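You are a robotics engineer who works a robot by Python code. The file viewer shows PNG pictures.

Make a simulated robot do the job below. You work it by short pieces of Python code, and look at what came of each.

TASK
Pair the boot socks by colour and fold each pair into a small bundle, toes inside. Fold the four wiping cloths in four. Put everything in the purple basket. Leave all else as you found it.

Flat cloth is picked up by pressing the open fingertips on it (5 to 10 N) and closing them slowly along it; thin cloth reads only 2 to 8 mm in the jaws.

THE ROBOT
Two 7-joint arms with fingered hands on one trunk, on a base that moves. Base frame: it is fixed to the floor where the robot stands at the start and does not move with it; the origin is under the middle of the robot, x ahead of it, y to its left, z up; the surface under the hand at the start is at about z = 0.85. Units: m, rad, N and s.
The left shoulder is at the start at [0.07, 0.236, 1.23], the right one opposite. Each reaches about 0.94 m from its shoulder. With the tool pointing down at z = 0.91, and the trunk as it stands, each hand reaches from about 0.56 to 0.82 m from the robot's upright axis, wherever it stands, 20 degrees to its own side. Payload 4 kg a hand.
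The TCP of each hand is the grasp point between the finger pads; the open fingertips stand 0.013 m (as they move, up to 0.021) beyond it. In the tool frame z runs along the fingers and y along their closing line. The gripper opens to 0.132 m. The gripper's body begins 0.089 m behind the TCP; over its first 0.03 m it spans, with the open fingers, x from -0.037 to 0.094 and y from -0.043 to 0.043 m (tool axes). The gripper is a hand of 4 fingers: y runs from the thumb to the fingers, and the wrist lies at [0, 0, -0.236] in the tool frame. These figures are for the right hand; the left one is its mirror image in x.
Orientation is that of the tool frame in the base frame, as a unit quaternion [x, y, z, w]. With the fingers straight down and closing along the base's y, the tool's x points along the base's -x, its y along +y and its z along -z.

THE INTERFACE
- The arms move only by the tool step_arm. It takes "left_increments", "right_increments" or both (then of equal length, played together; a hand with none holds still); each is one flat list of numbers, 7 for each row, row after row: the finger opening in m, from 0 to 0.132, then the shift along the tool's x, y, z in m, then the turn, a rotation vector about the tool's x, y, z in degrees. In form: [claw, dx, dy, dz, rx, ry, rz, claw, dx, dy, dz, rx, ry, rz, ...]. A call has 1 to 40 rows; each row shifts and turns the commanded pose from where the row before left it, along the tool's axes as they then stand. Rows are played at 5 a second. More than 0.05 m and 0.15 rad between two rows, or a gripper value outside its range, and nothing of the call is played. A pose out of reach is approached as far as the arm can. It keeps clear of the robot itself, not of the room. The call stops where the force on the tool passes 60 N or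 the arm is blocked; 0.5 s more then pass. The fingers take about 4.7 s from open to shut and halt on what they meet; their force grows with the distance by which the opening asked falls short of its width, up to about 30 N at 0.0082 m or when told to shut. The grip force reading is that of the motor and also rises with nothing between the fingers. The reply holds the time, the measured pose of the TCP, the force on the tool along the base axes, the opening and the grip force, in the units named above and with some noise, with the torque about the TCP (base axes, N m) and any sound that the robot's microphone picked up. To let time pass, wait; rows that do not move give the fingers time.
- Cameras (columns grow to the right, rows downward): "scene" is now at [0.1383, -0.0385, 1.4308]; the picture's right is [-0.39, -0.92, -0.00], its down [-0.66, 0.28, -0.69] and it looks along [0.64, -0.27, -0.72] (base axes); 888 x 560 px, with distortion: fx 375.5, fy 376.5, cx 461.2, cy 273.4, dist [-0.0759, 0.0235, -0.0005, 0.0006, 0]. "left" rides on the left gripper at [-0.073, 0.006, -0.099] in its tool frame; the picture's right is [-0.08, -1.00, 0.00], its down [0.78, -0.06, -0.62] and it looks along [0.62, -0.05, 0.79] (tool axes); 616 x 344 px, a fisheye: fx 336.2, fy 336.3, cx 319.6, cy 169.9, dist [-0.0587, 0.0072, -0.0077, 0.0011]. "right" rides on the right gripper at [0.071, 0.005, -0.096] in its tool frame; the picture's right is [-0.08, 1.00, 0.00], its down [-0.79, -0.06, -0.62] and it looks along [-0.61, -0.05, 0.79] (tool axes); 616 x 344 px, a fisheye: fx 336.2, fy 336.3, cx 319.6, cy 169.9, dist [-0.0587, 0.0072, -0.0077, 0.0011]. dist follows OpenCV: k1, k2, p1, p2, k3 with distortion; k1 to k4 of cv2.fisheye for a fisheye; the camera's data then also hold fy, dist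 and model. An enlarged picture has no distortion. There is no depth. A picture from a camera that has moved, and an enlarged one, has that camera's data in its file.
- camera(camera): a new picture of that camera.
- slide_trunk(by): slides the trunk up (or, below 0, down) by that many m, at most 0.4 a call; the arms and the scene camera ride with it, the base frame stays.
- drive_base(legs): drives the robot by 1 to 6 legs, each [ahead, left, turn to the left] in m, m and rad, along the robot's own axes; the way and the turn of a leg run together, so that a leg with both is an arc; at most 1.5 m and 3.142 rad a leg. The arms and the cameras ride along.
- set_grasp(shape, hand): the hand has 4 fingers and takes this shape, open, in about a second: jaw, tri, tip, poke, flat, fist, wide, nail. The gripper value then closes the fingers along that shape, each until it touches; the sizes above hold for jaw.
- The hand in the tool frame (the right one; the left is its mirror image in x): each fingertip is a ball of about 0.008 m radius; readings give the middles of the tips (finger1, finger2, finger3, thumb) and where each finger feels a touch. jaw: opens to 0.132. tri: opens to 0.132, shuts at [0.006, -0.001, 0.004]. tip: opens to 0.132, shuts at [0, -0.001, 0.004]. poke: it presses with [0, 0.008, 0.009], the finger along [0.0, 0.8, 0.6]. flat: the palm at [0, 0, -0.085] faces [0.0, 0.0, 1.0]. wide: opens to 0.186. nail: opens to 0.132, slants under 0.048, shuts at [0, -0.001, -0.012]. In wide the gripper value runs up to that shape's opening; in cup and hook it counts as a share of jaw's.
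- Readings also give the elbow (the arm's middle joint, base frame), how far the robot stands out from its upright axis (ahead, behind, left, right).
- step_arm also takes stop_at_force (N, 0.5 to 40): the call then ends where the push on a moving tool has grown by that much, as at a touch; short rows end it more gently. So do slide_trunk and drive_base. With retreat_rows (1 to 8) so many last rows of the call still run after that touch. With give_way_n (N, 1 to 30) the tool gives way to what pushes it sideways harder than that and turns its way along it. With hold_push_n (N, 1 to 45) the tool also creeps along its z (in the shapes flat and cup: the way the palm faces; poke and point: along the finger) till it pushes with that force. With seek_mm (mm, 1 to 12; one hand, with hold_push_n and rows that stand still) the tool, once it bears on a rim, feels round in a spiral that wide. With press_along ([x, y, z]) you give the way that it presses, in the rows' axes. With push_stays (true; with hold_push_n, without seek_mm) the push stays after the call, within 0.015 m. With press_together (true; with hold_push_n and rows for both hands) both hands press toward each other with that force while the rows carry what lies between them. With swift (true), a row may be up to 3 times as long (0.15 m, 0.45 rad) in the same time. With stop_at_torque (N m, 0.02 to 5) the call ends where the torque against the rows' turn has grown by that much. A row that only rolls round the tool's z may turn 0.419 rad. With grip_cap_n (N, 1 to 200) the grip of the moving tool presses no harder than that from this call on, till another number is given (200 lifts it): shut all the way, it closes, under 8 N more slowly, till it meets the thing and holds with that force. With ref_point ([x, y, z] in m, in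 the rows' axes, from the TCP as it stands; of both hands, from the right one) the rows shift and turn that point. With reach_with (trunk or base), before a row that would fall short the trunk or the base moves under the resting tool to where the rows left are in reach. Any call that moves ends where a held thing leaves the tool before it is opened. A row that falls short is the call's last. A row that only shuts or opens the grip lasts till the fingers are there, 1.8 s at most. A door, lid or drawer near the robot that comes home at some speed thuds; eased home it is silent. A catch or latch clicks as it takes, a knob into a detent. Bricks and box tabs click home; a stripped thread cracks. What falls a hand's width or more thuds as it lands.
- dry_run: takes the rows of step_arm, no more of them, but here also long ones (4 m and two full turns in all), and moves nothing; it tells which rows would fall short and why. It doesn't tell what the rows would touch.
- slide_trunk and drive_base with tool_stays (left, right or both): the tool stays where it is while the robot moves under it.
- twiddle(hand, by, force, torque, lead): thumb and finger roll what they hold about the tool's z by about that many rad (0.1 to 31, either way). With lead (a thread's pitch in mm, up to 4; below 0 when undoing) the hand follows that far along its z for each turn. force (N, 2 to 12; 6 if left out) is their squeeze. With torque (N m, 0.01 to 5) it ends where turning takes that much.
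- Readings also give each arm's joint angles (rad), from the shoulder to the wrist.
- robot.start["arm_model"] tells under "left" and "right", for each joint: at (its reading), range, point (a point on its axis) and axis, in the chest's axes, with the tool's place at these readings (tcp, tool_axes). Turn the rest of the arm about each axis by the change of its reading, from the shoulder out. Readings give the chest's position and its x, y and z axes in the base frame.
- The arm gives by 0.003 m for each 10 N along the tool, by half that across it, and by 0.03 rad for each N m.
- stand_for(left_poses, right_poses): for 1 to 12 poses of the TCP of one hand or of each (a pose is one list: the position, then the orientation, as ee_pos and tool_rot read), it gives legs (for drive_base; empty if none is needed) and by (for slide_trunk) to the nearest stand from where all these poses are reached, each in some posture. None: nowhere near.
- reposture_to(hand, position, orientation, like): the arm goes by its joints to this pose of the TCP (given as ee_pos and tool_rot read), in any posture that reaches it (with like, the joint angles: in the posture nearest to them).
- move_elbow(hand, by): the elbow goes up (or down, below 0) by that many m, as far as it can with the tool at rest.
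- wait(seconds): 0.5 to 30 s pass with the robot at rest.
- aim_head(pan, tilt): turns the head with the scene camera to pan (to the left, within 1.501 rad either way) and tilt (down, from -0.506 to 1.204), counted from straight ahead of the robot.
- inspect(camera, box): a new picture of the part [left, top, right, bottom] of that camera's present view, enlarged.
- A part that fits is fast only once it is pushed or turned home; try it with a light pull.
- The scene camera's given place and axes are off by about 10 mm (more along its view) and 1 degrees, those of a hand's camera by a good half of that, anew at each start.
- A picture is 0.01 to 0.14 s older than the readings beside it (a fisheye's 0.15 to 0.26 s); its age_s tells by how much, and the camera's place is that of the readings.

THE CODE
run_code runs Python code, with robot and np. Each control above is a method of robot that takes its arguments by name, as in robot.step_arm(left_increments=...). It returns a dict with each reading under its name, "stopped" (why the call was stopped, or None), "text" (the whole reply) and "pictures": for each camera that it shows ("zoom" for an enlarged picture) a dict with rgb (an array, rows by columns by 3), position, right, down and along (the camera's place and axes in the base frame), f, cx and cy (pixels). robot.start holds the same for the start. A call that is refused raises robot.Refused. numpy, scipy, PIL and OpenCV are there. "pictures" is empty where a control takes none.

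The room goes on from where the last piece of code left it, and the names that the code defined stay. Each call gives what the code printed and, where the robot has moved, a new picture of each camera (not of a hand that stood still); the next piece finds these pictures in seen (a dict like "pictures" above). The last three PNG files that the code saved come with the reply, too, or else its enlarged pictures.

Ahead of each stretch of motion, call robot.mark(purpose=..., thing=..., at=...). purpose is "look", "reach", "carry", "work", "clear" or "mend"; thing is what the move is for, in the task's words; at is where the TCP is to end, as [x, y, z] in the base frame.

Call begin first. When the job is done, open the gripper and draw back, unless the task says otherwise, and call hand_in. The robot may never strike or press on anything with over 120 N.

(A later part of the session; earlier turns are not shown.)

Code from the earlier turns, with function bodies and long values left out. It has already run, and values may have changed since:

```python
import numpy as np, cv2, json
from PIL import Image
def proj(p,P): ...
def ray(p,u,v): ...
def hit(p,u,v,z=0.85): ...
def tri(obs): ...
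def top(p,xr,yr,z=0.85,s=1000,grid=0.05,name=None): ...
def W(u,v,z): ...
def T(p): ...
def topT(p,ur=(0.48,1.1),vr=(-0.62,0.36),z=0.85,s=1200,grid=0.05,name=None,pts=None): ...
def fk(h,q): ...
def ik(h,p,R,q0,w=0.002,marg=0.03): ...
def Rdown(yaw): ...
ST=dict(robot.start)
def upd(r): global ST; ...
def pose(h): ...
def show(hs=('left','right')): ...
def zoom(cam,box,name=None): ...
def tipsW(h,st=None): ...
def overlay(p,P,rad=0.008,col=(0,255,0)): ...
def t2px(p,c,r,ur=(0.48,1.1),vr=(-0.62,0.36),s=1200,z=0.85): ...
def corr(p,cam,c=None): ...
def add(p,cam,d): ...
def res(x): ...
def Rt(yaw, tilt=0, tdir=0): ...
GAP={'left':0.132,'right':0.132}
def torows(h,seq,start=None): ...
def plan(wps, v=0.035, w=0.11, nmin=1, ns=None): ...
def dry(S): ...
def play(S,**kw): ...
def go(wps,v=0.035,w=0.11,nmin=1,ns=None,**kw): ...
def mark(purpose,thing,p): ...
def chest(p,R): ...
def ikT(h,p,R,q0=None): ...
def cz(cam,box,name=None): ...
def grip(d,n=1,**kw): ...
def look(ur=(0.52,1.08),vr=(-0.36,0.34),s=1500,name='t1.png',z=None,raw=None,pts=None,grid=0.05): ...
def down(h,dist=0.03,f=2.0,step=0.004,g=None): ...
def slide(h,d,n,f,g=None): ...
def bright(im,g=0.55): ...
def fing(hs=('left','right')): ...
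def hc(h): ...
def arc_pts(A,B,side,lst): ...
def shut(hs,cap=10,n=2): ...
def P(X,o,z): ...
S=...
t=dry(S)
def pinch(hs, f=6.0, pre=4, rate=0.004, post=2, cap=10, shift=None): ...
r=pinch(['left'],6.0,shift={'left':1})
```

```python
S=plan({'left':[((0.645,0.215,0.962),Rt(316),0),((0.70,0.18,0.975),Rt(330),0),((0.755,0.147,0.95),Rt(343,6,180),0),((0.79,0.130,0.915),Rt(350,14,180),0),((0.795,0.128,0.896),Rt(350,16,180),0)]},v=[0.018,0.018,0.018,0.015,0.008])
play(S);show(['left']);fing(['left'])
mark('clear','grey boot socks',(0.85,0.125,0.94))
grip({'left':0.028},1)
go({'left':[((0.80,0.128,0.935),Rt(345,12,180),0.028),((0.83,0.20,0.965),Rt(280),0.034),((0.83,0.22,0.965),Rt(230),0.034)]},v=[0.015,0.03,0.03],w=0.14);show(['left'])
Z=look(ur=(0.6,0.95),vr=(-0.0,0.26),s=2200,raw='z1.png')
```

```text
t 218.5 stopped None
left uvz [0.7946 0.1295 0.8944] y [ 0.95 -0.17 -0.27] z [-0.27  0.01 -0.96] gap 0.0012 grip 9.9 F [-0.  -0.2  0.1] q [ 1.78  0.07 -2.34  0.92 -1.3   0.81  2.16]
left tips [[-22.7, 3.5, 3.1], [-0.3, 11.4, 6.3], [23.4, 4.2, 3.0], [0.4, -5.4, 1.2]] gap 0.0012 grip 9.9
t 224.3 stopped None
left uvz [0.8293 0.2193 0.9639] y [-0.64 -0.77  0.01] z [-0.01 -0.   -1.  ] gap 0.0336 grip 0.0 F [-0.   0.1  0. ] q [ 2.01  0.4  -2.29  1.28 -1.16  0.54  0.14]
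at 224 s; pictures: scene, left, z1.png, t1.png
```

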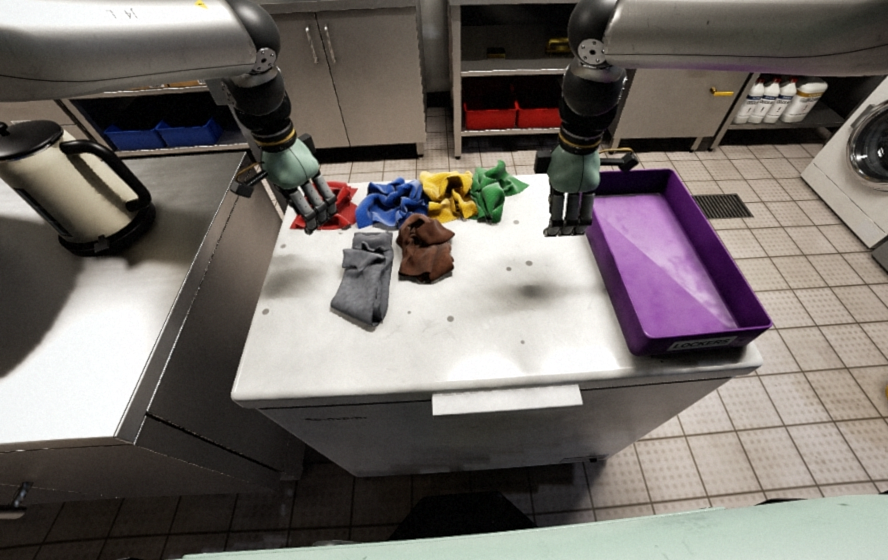

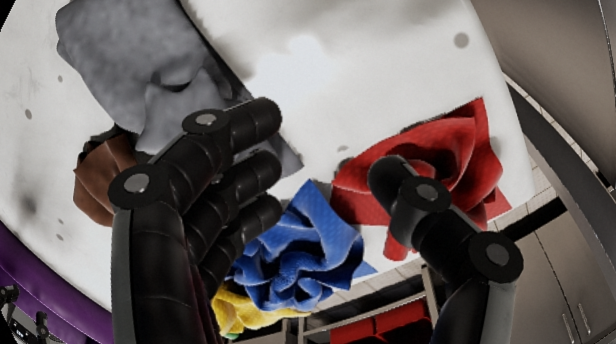

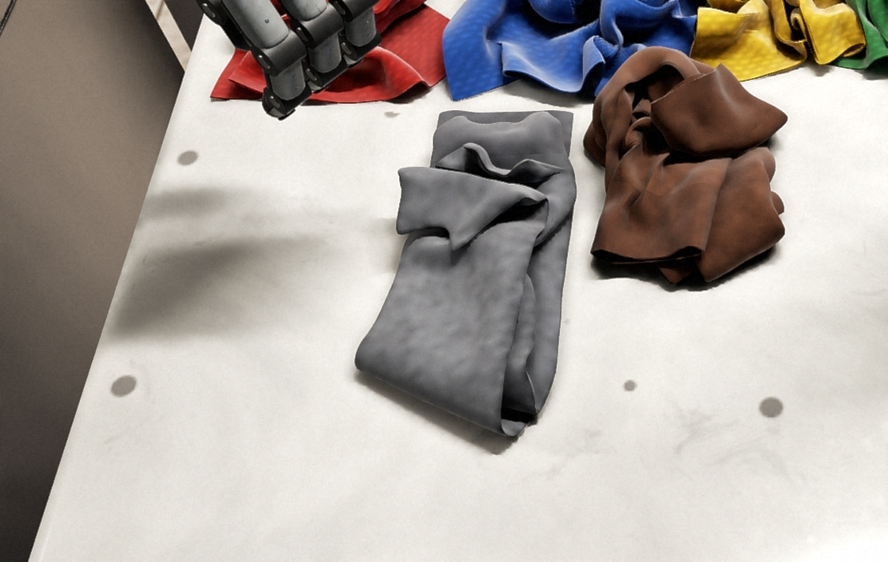

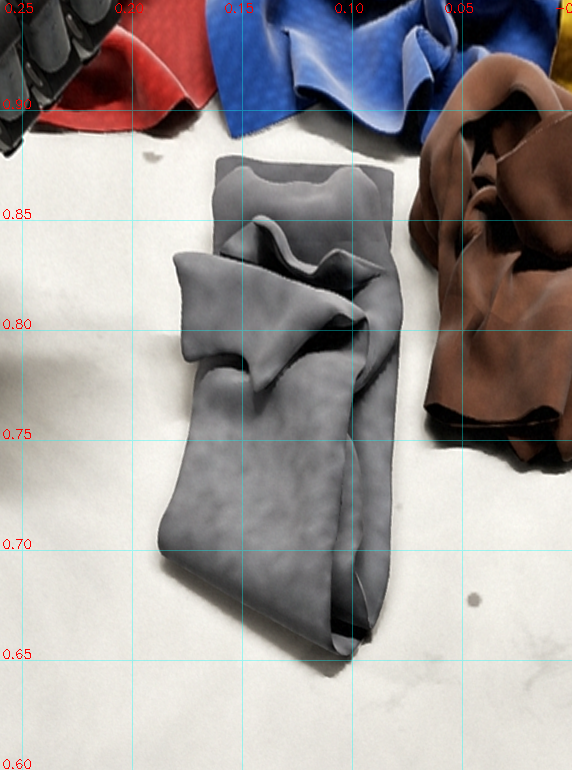

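```python
nn=np.array([0.858,-0.513,0]);mid=np.array([0.672,0.142,0])
c=mid+0.012*nn
Rg=Rt(329,14,329)
mark('reach','grey boot socks',c+[0,0,0.874])
S=plan({'left':[((0.75,0.18,0.95),Rt(285,5,329),0.036),(c+[-0.005,0.003,0.915],Rg,0.036),(c+[0,0,0.877],Rg,0.036)]},v=[0.03,0.025,0.01],w=0.14)
play(S);show(['left']);print([T(x).round(3) for x in tipsW('left')])
a=hc('left');Image.fromarray(cv2.resize(bright(a['rgb'],0.7),None,fx=1.4,fy=1.4)).save('z1.png')
r=pinch(['left'],5.0,shift={'left':1},cap=12);show(['left']);fing(['left'])
```

```text
t 228.4 stopped None
left uvz [0.6823 0.1369 0.8774] y [ 0.83 -0.5   0.24] z [ 0.21 -0.13 -0.97] gap 0.0351 grip 0.0 F [0.2 0.2 0.3] q [ 1.74  0.75 -1.94  2.09 -1.1  -0.19  2.31]
[array([0.694, 0.103, 0.878]), array([0.705, 0.123, 0.879]), array([0.716, 0.143, 0.878]), array([0.66 , 0.15 , 0.867])]
t 231.8 stopped None
left uvz [0.6959 0.1289 0.8701] y [ 0.83 -0.5   0.24] z [ 0.21 -0.13 -0.97] gap 0.0105 grip 12.6 F [-0.9  0.6  5.5] q [ 1.71  0.72 -1.94  2.03 -1.09 -0.19  2.29]
left tips [[-23.3, 9.6, 4.0], [1.0, 13.0, 3.8], [22.7, 9.5, 3.0], [-0.3, -9.1, 0.9]] gap 0.0105 grip 12.6
at 232 s; pictures: scene, left, z1.png
```

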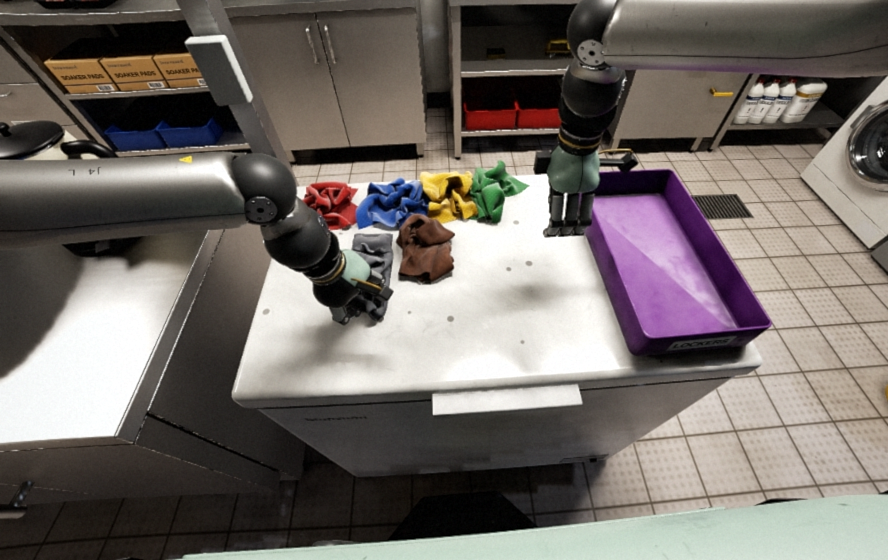

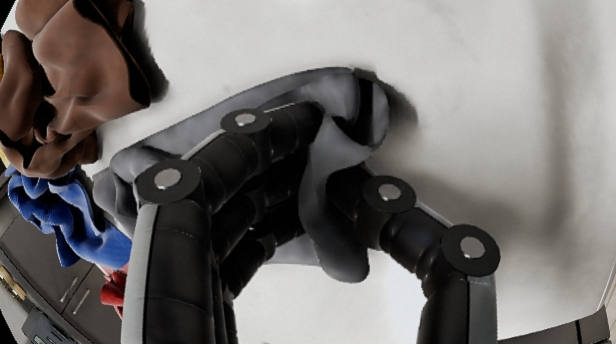

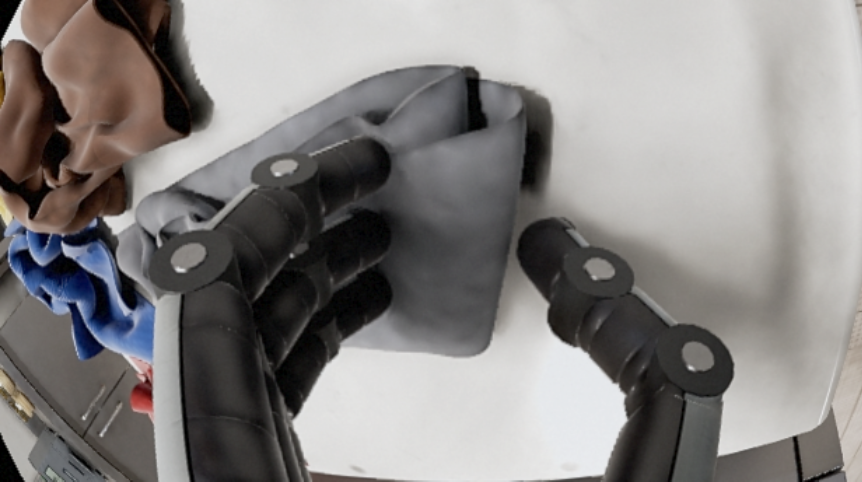

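```python
mark('work','grey boot socks',(0.822,0.124,0.908))
S=plan({'left':[((0.699,0.129,0.888),Rt(331,12,331),0),((0.718,0.128,0.922),Rt(338,4,338),0),((0.76,0.126,0.942),Rt(350,8,180),0),((0.80,0.124,0.932),Rt(362,16,180),0),((0.82,0.124,0.910),Rt(368,18,180),0)]},v=[0.008,0.012,0.013,0.013,0.01])
t=dry(S);print(t);play(S);show(['left']);fing(['left'])
Z=cz('scene',[300,190,460,340],'z1.png')
```

```text
left hand would fall short: row 15, 16 (row 15: joint 3, 5 at its end (1 is at the shoulder); short by 0.007 m and 0.017 rad; the last pose is in reach with the trunk moved by 0.05 m; with reach_with the robot looks for a place from which the rows are in reach)
left fingertips at the last pose, as now bent (base frame): [[0.816, -0.189, 0.899], [0.824, -0.167, 0.9], [0.825, -0.144, 0.903], [0.804, -0.163, 0.909]]
t 235.3 stopped None
left uvz [0.8129 0.1212 0.9209] y [ 0.95  0.08 -0.29] z [-0.29  0.   -0.96] gap 0.0084 grip 11.8 F [-0.4 -0.1  0. ] q [ 1.74 -0.09 -2.49  0.62 -1.45  1.03  2.19]
left tips [[-22.7, 7.0, 3.3], [0.4, 13.1, 5.0], [23.2, 6.9, 2.7], [-0.9, -7.9, 1.1]] gap 0.0084 grip 11.8
at 236 s; pictures: scene, left, z1.png
```

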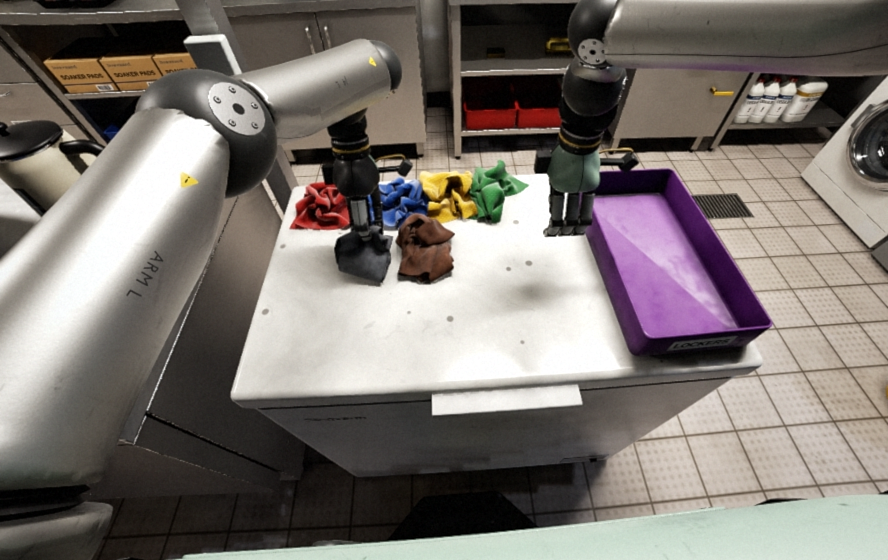

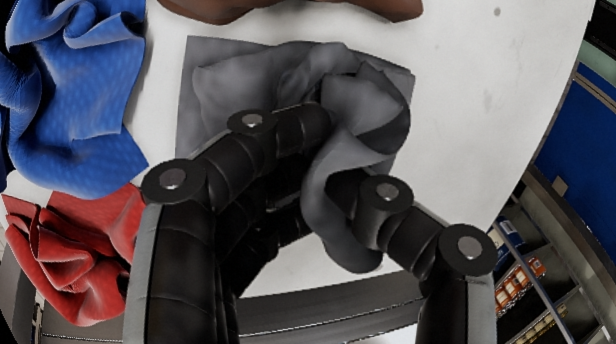

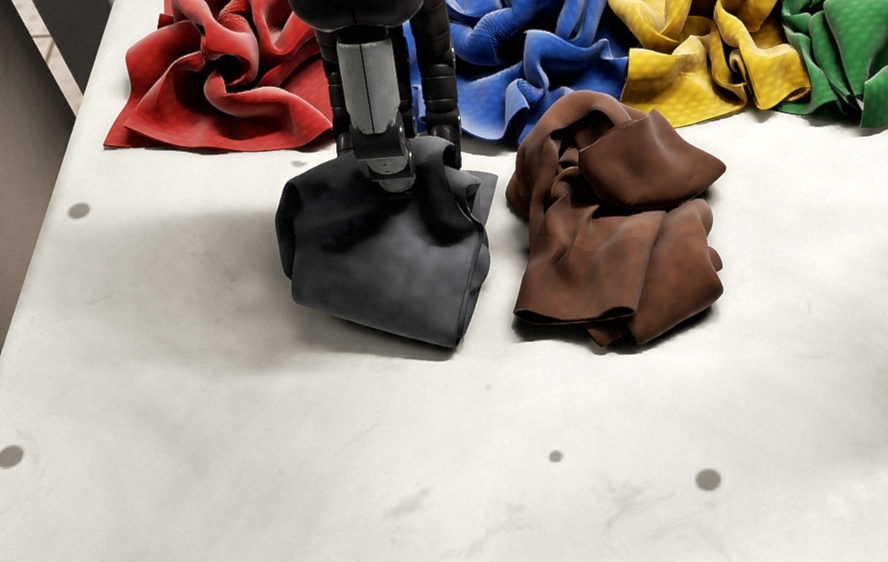

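```python
go({'left':[((0.832,0.122,0.906),Rt(364,7,180),0)]},v=0.008)
go({'left':[((0.842,0.122,0.908),Rt(364,4,180),0.026)]},nmin=5)
mark('clear','grey boot socks',(0.78,0.26,0.98))
go({'left':[((0.862,0.124,0.925),Rt(362,0,180),0.026),((0.862,0.14,0.965),Rt(355),0.034),((0.78,0.27,0.98),Rt(300),0.034)]},v=[0.01,0.02,0.035],w=0.14);show(['left'])
Z=look(ur=(0.68,0.95),vr=(-0.06,0.24),s=2600,raw='z1.png',z=0.875)
```

```text
t 246.2 stopped None
left uvz [0.7789 0.2723 0.9791] y [ 0.5  -0.87  0.  ] z [ 0. -0. -1.] gap 0.033 grip 0.1 F [-0.4 -0.  -0.1] q [ 2.1   0.62 -2.27  1.53 -1.21  0.44  1.35]
at 246 s; pictures: scene, left, z1.png, t1.png
```

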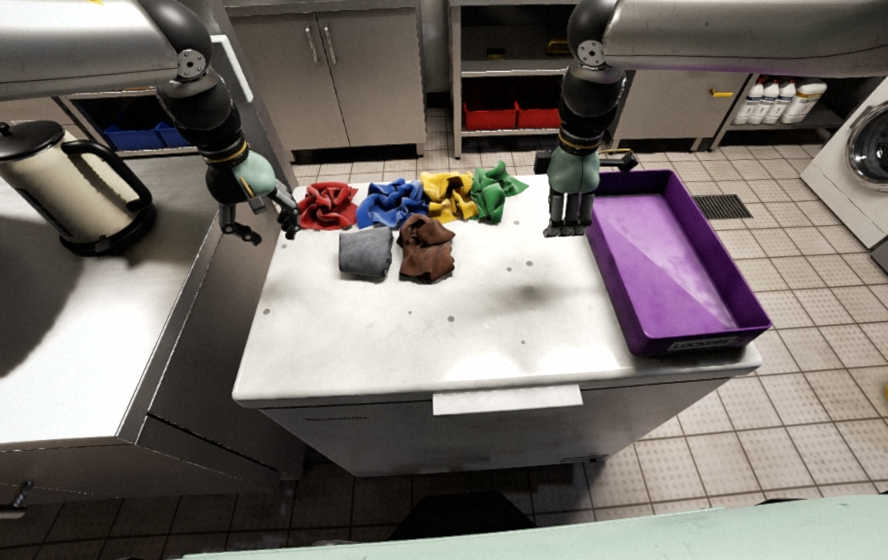

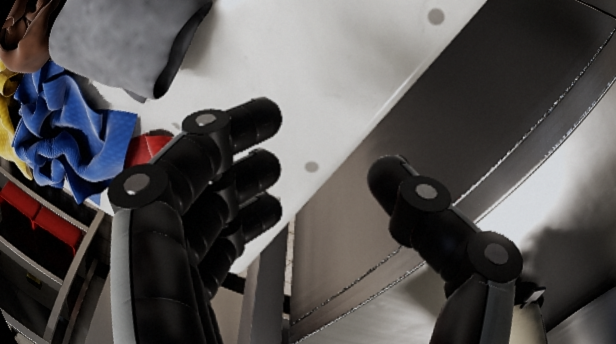

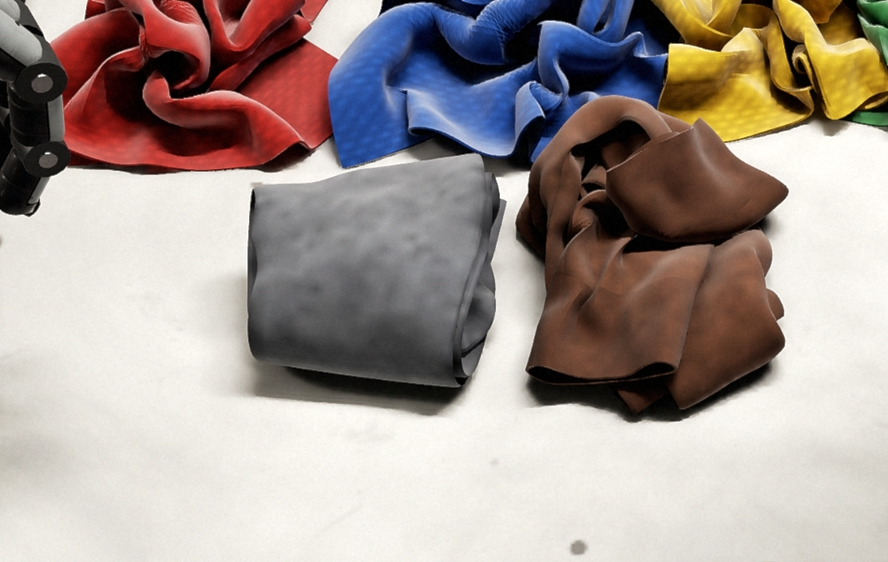

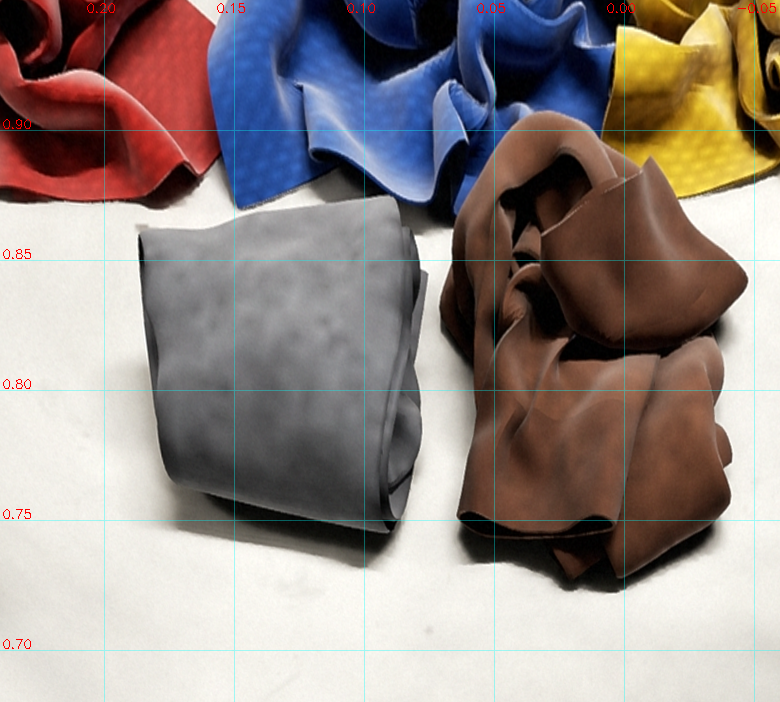

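```python
nn=np.array([0.973,-0.23,0]);mid=np.array([0.752,0.133,0])
c=mid+0.016*nn
Rg=Rt(167,26,-13)
mark('reach','grey boot socks',c+[0,0,0.882])
S=plan({'right':[((0.745,0.0,0.97),Rt(172,14,-13),0.052),(c+[-0.01,0.0,0.925],Rg,0.052),(c+[0,0,0.884],Rg,0.052)],
        'left':[((0.76,0.31,0.99),Rt(285),0.034),((0.74,0.35,1.0),Rt(270),0.034),(None,None,0.034)]},v=[0.035,0.025,0.01])
t=dry(S);print(t)
if 'every row' in t:
    play(S);show(['right']);print([T(x).round(3) for x in tipsW('right')])
    a=hc('right');Image.fromarray(cv2.resize(bright(a['rgb'],0.7),None,fx=1.4,fy=1.4)).save('z1.png')
```

```text
every row is in reach
left fingertips at the last pose, as now bent (base frame): [[0.785, 0.057, 0.995], [0.806, 0.049, 0.994], [0.828, 0.042, 0.995], [0.824, 0.097, 0.996]]
right fingertips at the last pose, as now bent (base frame): [[0.736, -0.151, 0.866], [0.748, -0.131, 0.867], [0.761, -0.112, 0.867], [0.786, -0.156, 0.89]]
t 250.7 stopped None
right uvz [0.7674 0.1291 0.8827] y [-0.88  0.2  -0.44] z [ 0.43 -0.1  -0.9 ] gap 0.0513 grip 0.0 F [0.4 0.  0.7] q [ 1.76 -0.4  -2.07  1.15 -1.22 -0.06  0.24]
[array([0.735, 0.113, 0.863]), array([0.74 , 0.135, 0.863]), array([0.746, 0.158, 0.864]), array([0.801, 0.121, 0.895])]
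at 251 s; pictures: scene, right, left, z1.png
```

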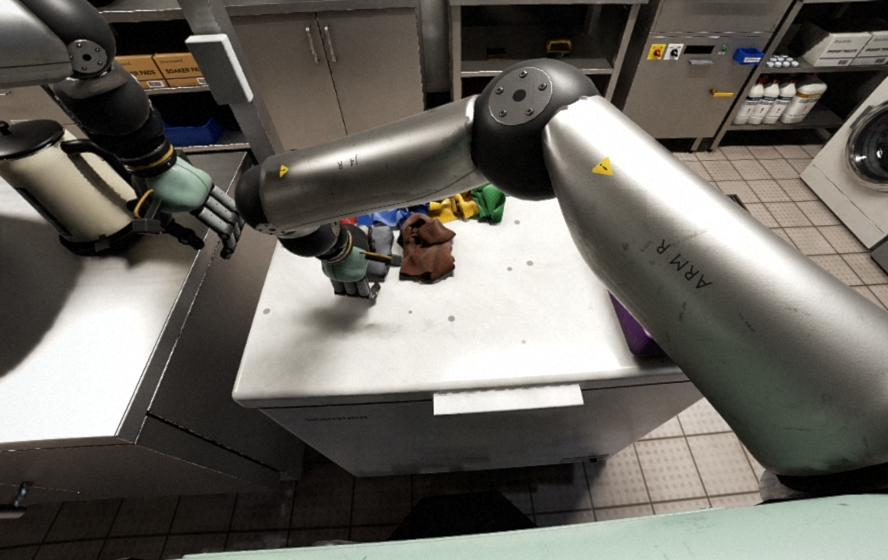

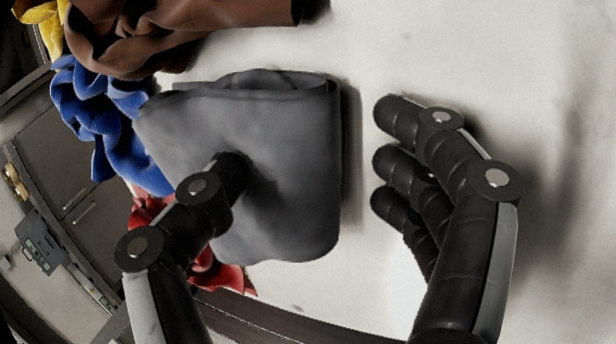

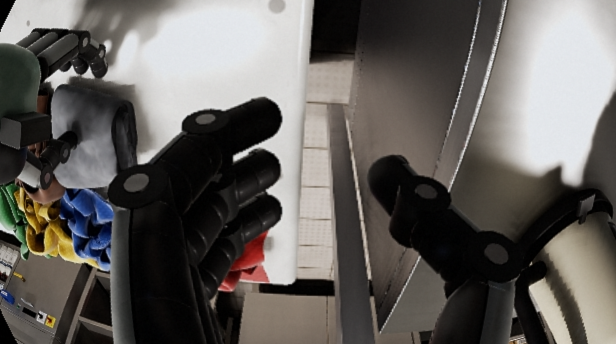

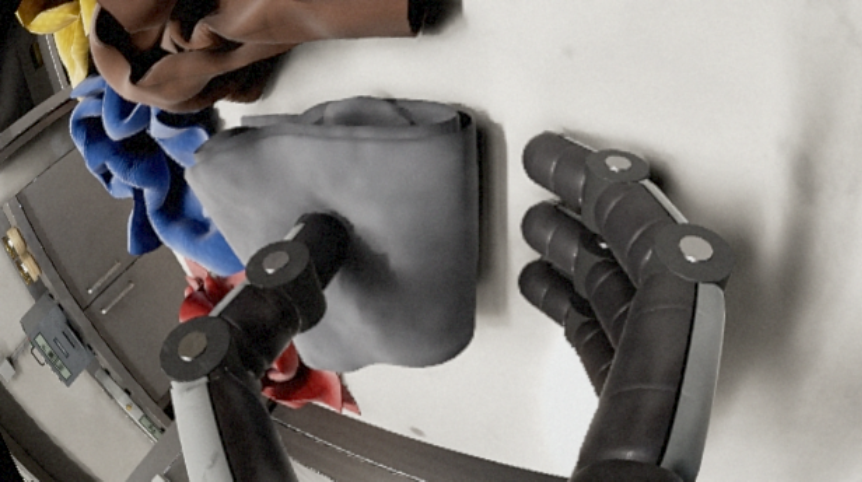

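```python
def scoop(h,d,g0,n=11,cap=12,g1=0.004):
    p,R=pose(h);seq=[(p+np.array(d)*(i+1)/n,R,g0+(g1-g0)*(i+1)/n) for i in range(n)]+[(p+np.array(d),R,0.0)]*3
    return play({h:seq},grip_cap_n=cap)
r=scoop('right',0.018*nn+[0,0,-0.009],0.052,cap=14);show(['right']);fing(['right'])
mark('carry','grey boot socks',(0.84,-0.385,0.885))
p,R=pose('right')
go({'right':[(p+[0,0,0.02],None,0),(p+[0.0,-0.01,0.13],Rt(170,35,-10),0)]},v=[0.008,0.02]);fing(['right'])
a=hc('right');Image.fromarray(cv2.resize(bright(a['rgb'],0.7),None,fx=1.4,fy=1.4)).save('z1.png')
```

```text
t 254.7 stopped None
right uvz [0.7855 0.1249 0.8756] y [-0.87  0.2  -0.44] z [ 0.43 -0.1  -0.9 ] gap 0.0138 grip 14.1 F [-0.2 -0.2  6. ] q [ 1.71 -0.4  -2.06  1.06 -1.22 -0.09  0.16]
right tips [[22.7, 4.0, 2.7], [-0.4, 11.4, 4.2], [-22.3, 5.0, 4.1], [0.4, -17.6, 1.9]] gap 0.0138 grip 14.1
right tips [[23.2, 0.8, 3.1], [0.3, 10.2, 5.2], [-22.9, 3.6, 3.7], [-0.5, -16.2, 2.2]] gap 0.0084 grip 13.9
at 258 s; pictures: scene, right, z1.png
```

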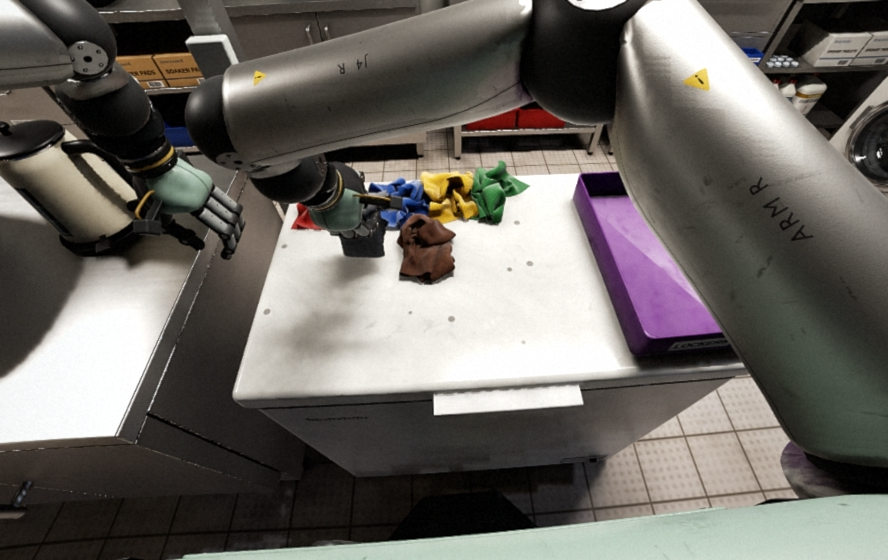

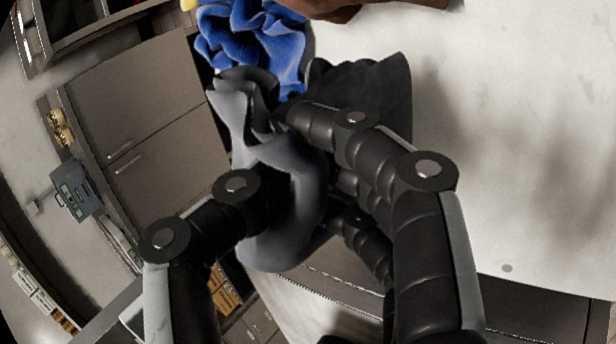

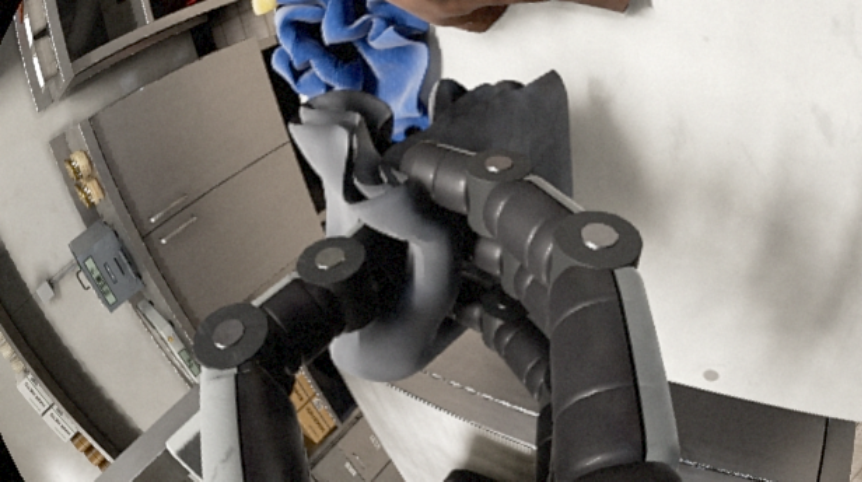

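```python
sc=corr(seen['scene'],'scene')
for uv in [(580,172),(670,169),(642,338),(772,325)]: print(T(hit(sc,*uv,0.927)).round(3))
S=plan({'right':[((0.82,-0.10,1.055),Rt(175,35,-5),0),((0.895,-0.36,1.055),Rt(180,33,0),0),((0.905,-0.385,1.01),None,0),((0.905,-0.385,0.965),Rt(180,30,0),0)]},v=[0.03,0.035,0.02,0.014])
t=dry(S);print(t)
if 'every row' in t: play(S);show(['right']);fing(['right'])
a=hc('right');Image.fromarray(cv2.resize(bright(a['rgb'],0.7),None,fx=1.4,fy=1.4)).save('z1.png')
Z=cz('scene',[550,120,720,270],'z2.png')
```

```text
[ 0.957 -0.32   0.927]
[ 0.958 -0.524  0.927]
[ 0.564 -0.312  0.927]
[ 0.569 -0.531  0.927]
every row is in reach
right fingertips at the last pose, as now bent (base frame): [[0.711, -0.695, 0.962], [0.712, -0.671, 0.956], [0.726, -0.651, 0.961], [0.732, -0.678, 0.972]]
t 264.8 stopped None
right uvz [ 0.9056 -0.3853  0.9652] y [-0.87 -0.   -0.5 ] z [ 0.5   0.   -0.87] gap 0.0078 grip 13.8 F [ 0.  -0.4  0.2] q [ 1.93  0.87 -2.13  1.5  -0.89 -0.06 -0.92]
right tips [[22.7, 0.2, 3.8], [0.3, 10.2, 5.2], [-22.9, 3.6, 3.7], [-0.2, -15.4, 2.2]] gap 0.0078 grip 13.8
at 265 s; pictures: scene, right, z1.png, z2.png
```

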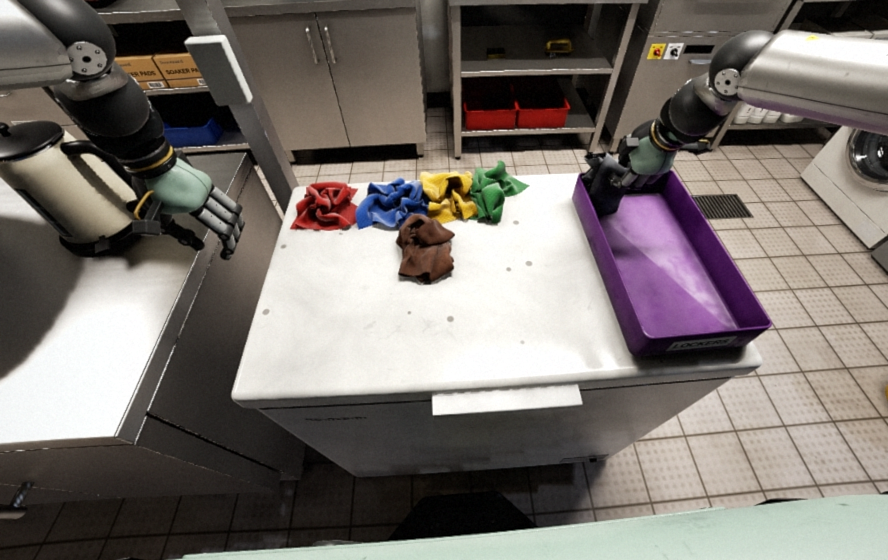

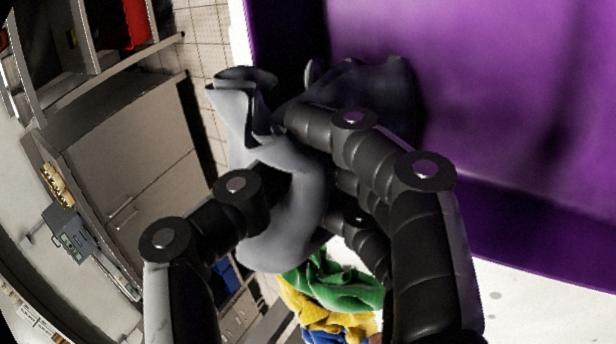

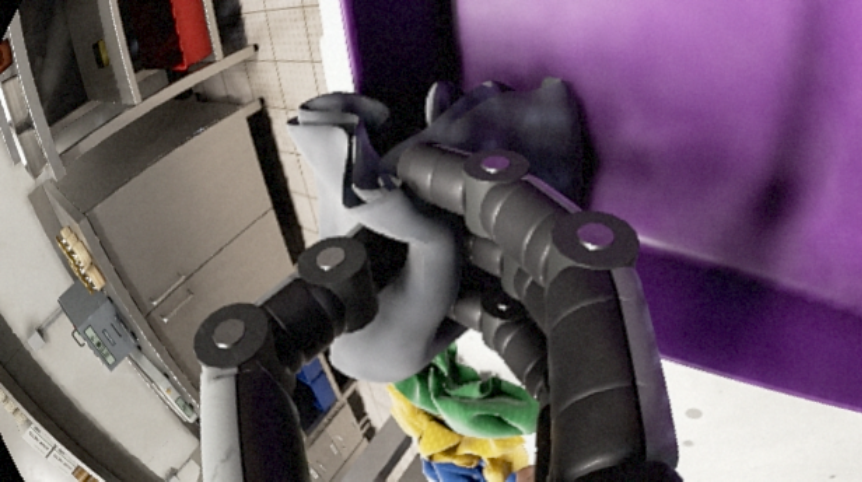

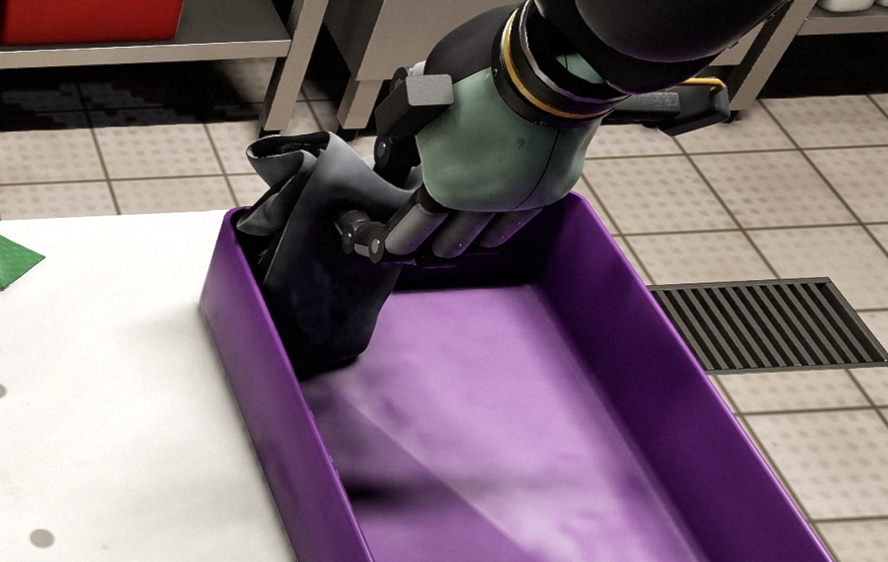

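```python
go({'right':[((0.893,-0.383,0.950),None,0),((0.852,-0.381,0.92),None,0),((0.818,-0.380,0.893),Rt(180,28,0),0),((0.815,-0.380,0.884),Rt(180,27,0),0)]},v=[0.008,0.012,0.012,0.006]);show(['right'])
a=hc('right');Image.fromarray(cv2.resize(bright(a['rgb'],0.6),None,fx=1.4,fy=1.4)).save('z1.png')
Z=cz('scene',[550,140,720,290],'z2.png')
```

```text
t 267.9 stopped None
right uvz [ 0.8151 -0.3805  0.8849] y [-0.89 -0.   -0.45] z [ 0.45 -0.   -0.89] gap 0.0078 grip 14.1 F [ 0.3 -0.3  2.2] q [ 1.83  1.04 -2.12  1.78 -0.86 -0.25 -0.88]
at 269 s; pictures: scene, right, z1.png, z2.png
```

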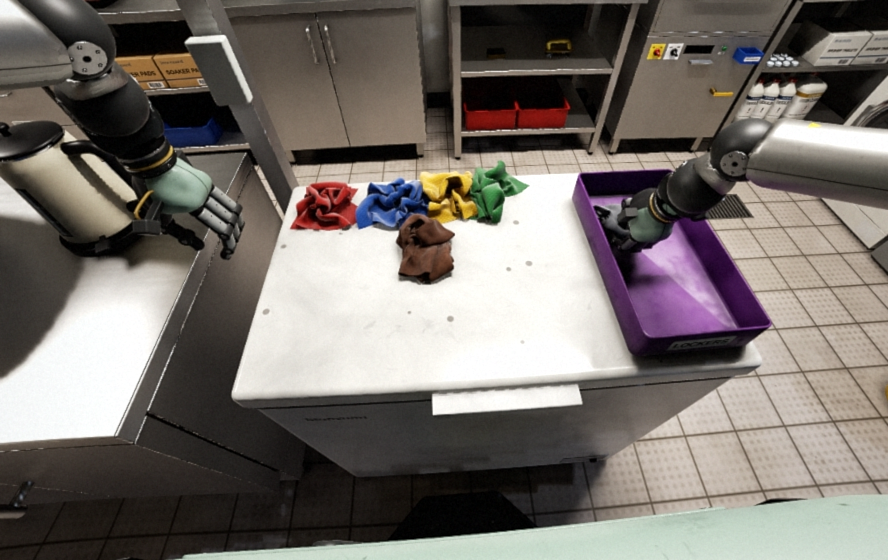

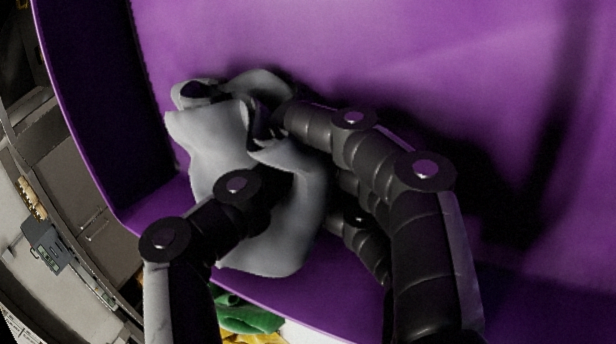

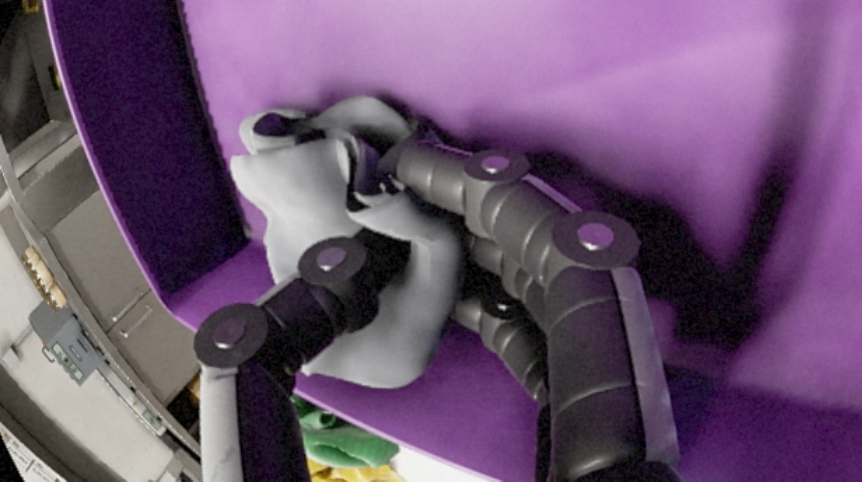

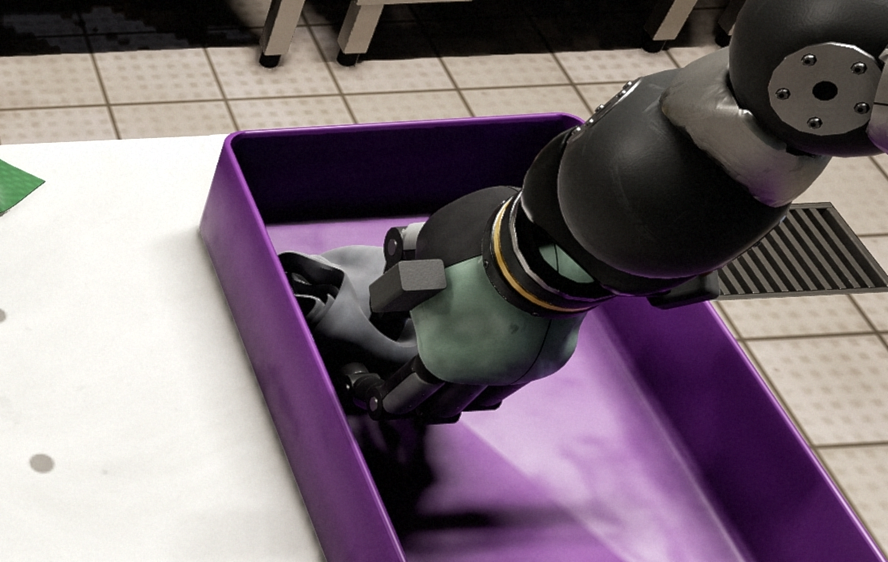

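```python
mark('clear','grey boot socks',(0.72,-0.25,1.0))
go({'right':[((0.807,-0.380,0.896),None,0.042)]},nmin=8)
go({'right':[((0.785,-0.380,0.905),None,0.042),((0.76,-0.37,0.99),Rt(180,12,0),0.042),((0.70,-0.27,1.0),Rt(180),0.036)]},v=[0.012,0.025,0.035]);show(['right'])
Z=cz('scene',[570,160,700,260],'z2.png')
Zb=cz('scene',[380,200,480,300]);Image.fromarray(bright(Zb['rgb'],0.65)).save('z1.png')
```

```text
t 274.1 stopped None
right uvz [ 0.6996 -0.2693  0.9997] y [-1.  0. -0.] z [ 0.   -0.01 -1.  ] gap 0.0372 grip 0.1 F [ 0.  -0.1 -0.1] q [ 2.18  0.73 -2.16  1.91 -1.28  0.36 -0.47]
at 274 s; pictures: scene, right, z2.png, z1.png
```

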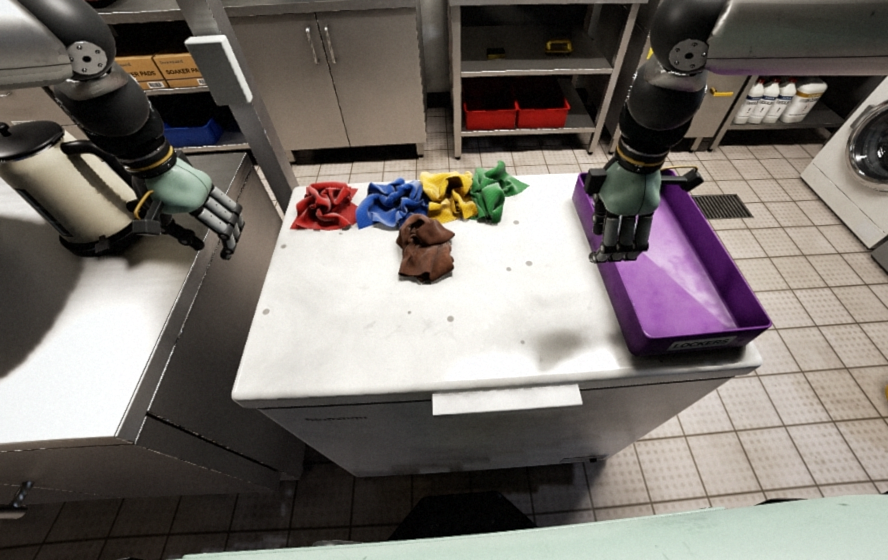

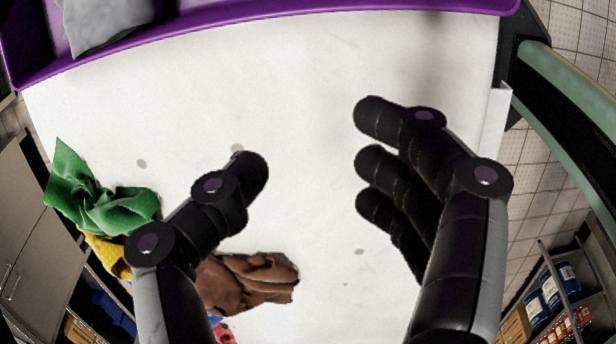

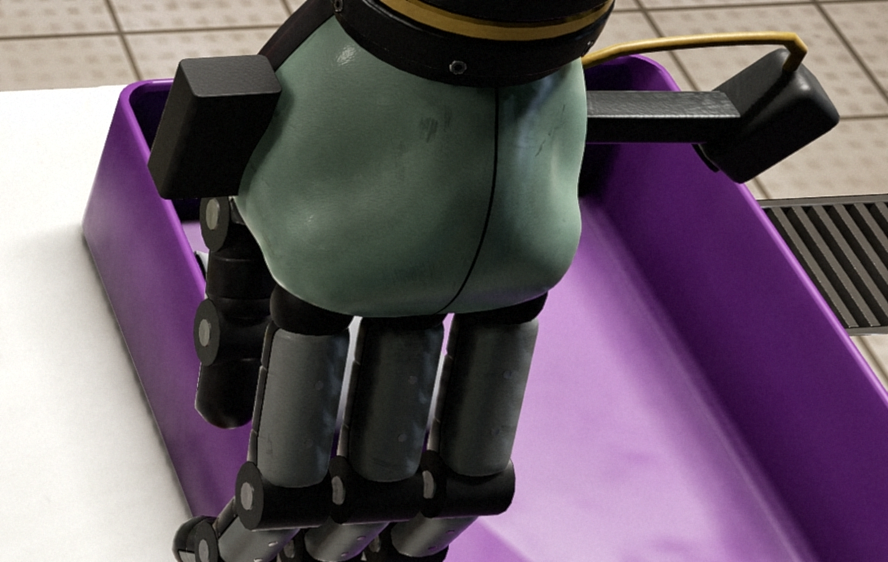

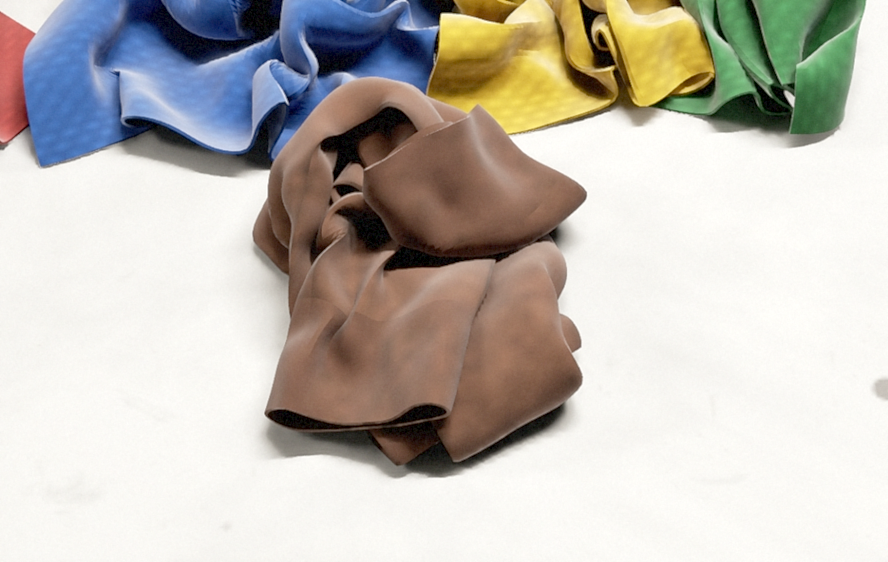

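```python
Zr=cz('right',[190,235,310,335]);Image.fromarray(bright(Zr['rgb'],0.6)).save('z1.png')
Zl=cz('left',[0,60,120,200]);Image.fromarray(bright(Zl['rgb'],0.6)).save('z2.png')
for z in [0.87,0.88,0.89]: print(z,T(hit(Zb,266,413,z)).round(3),T(hit(Zb,448,412,z)).round(3),T(hit(Zb,398,464,z-0.012)).round(3))
```

```text
0.87 [0.755 0.065 0.87 ] [0.751 0.004 0.87 ] [0.74  0.022 0.858]
0.88 [0.748 0.063 0.88 ] [0.744 0.004 0.88 ] [0.733 0.021 0.868]
0.89 [0.74  0.061 0.89 ] [0.736 0.003 0.89 ] [0.726 0.02  0.878]
at 274 s; pictures: z1.png, z2.png
```

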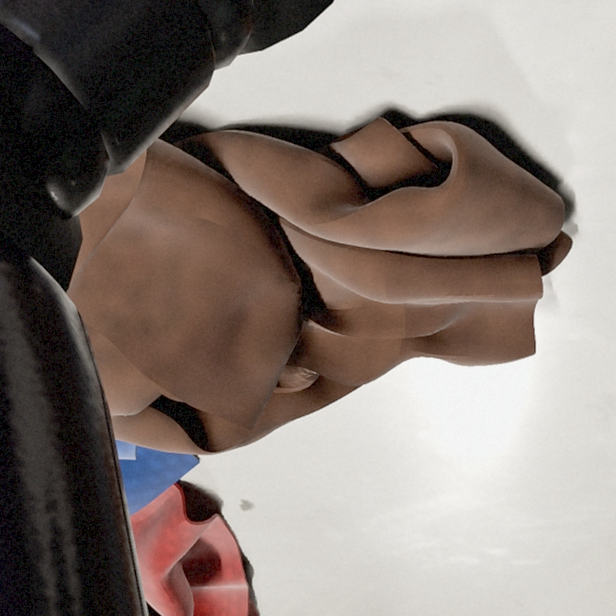

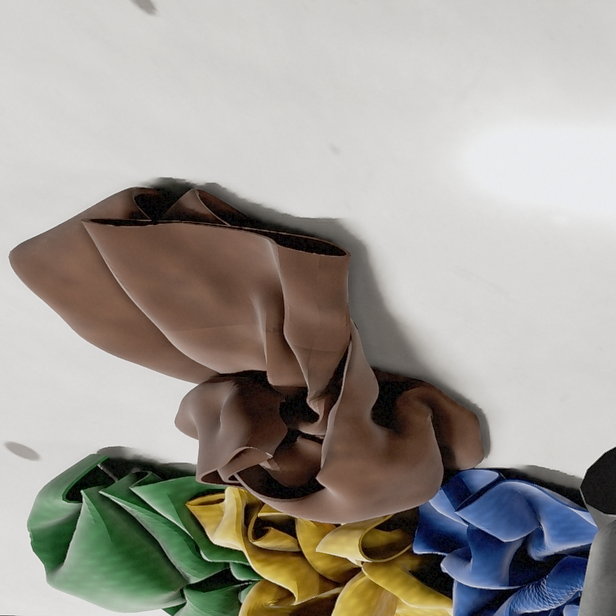

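```python
X,e=tri([(Zb,266,413),(Zr,535,354),(Zl,350,255)]);cl=T(X);print(cl.round(3),np.round(e,4))
X,e=tri([(Zb,448,412),(Zr,543,297),(Zl,82,222)]);cr=T(X);print(cr.round(3),np.round(e,4))
c=cl*0.62+cr*0.38;c=np.array([c[0]+0.012,c[1],max(c[2]+0.006,0.881)]);print(c)
Rg=Rt(178,28,-2)
mark('mend','brown boot sock',c)
S=plan({'right':[((0.72,-0.04,0.96),Rt(178,18,-2),0.04),(c+[-0.012,0,0.035],Rg,0.04),(c,Rg,0.04)]},v=[0.035,0.025,0.01])
play(S);show(['right']);print([T(x).round(3) for x in tipsW('right')])
a=hc('right');Image.fromarray(cv2.resize(bright(a['rgb'],0.6),None,fx=1.4,fy=1.4)).save('z1.png')
Z=cz('scene',[570,160,700,260],'z2.png')
```

```text
[0.762 0.067 0.865] [0.0024 0.0035 0.0048]
[0.747 0.004 0.885] [0.005  0.0007 0.0048]
[0.76789149 0.04312221 0.881     ]
t 278.3 stopped None
right uvz [0.7674 0.0432 0.8824] y [-0.88  0.03 -0.47] z [ 0.47 -0.01 -0.88] gap 0.0408 grip 0.1 F [-0.1 -0.   0.2] q [ 1.85 -0.1  -2.12  1.6  -1.07 -0.22  0.17]
[array([0.744, 0.021, 0.866]), array([0.744, 0.044, 0.865]), array([0.745, 0.067, 0.864]), array([0.795, 0.043, 0.893])]
at 278 s; pictures: scene, right, z1.png, z2.png
```

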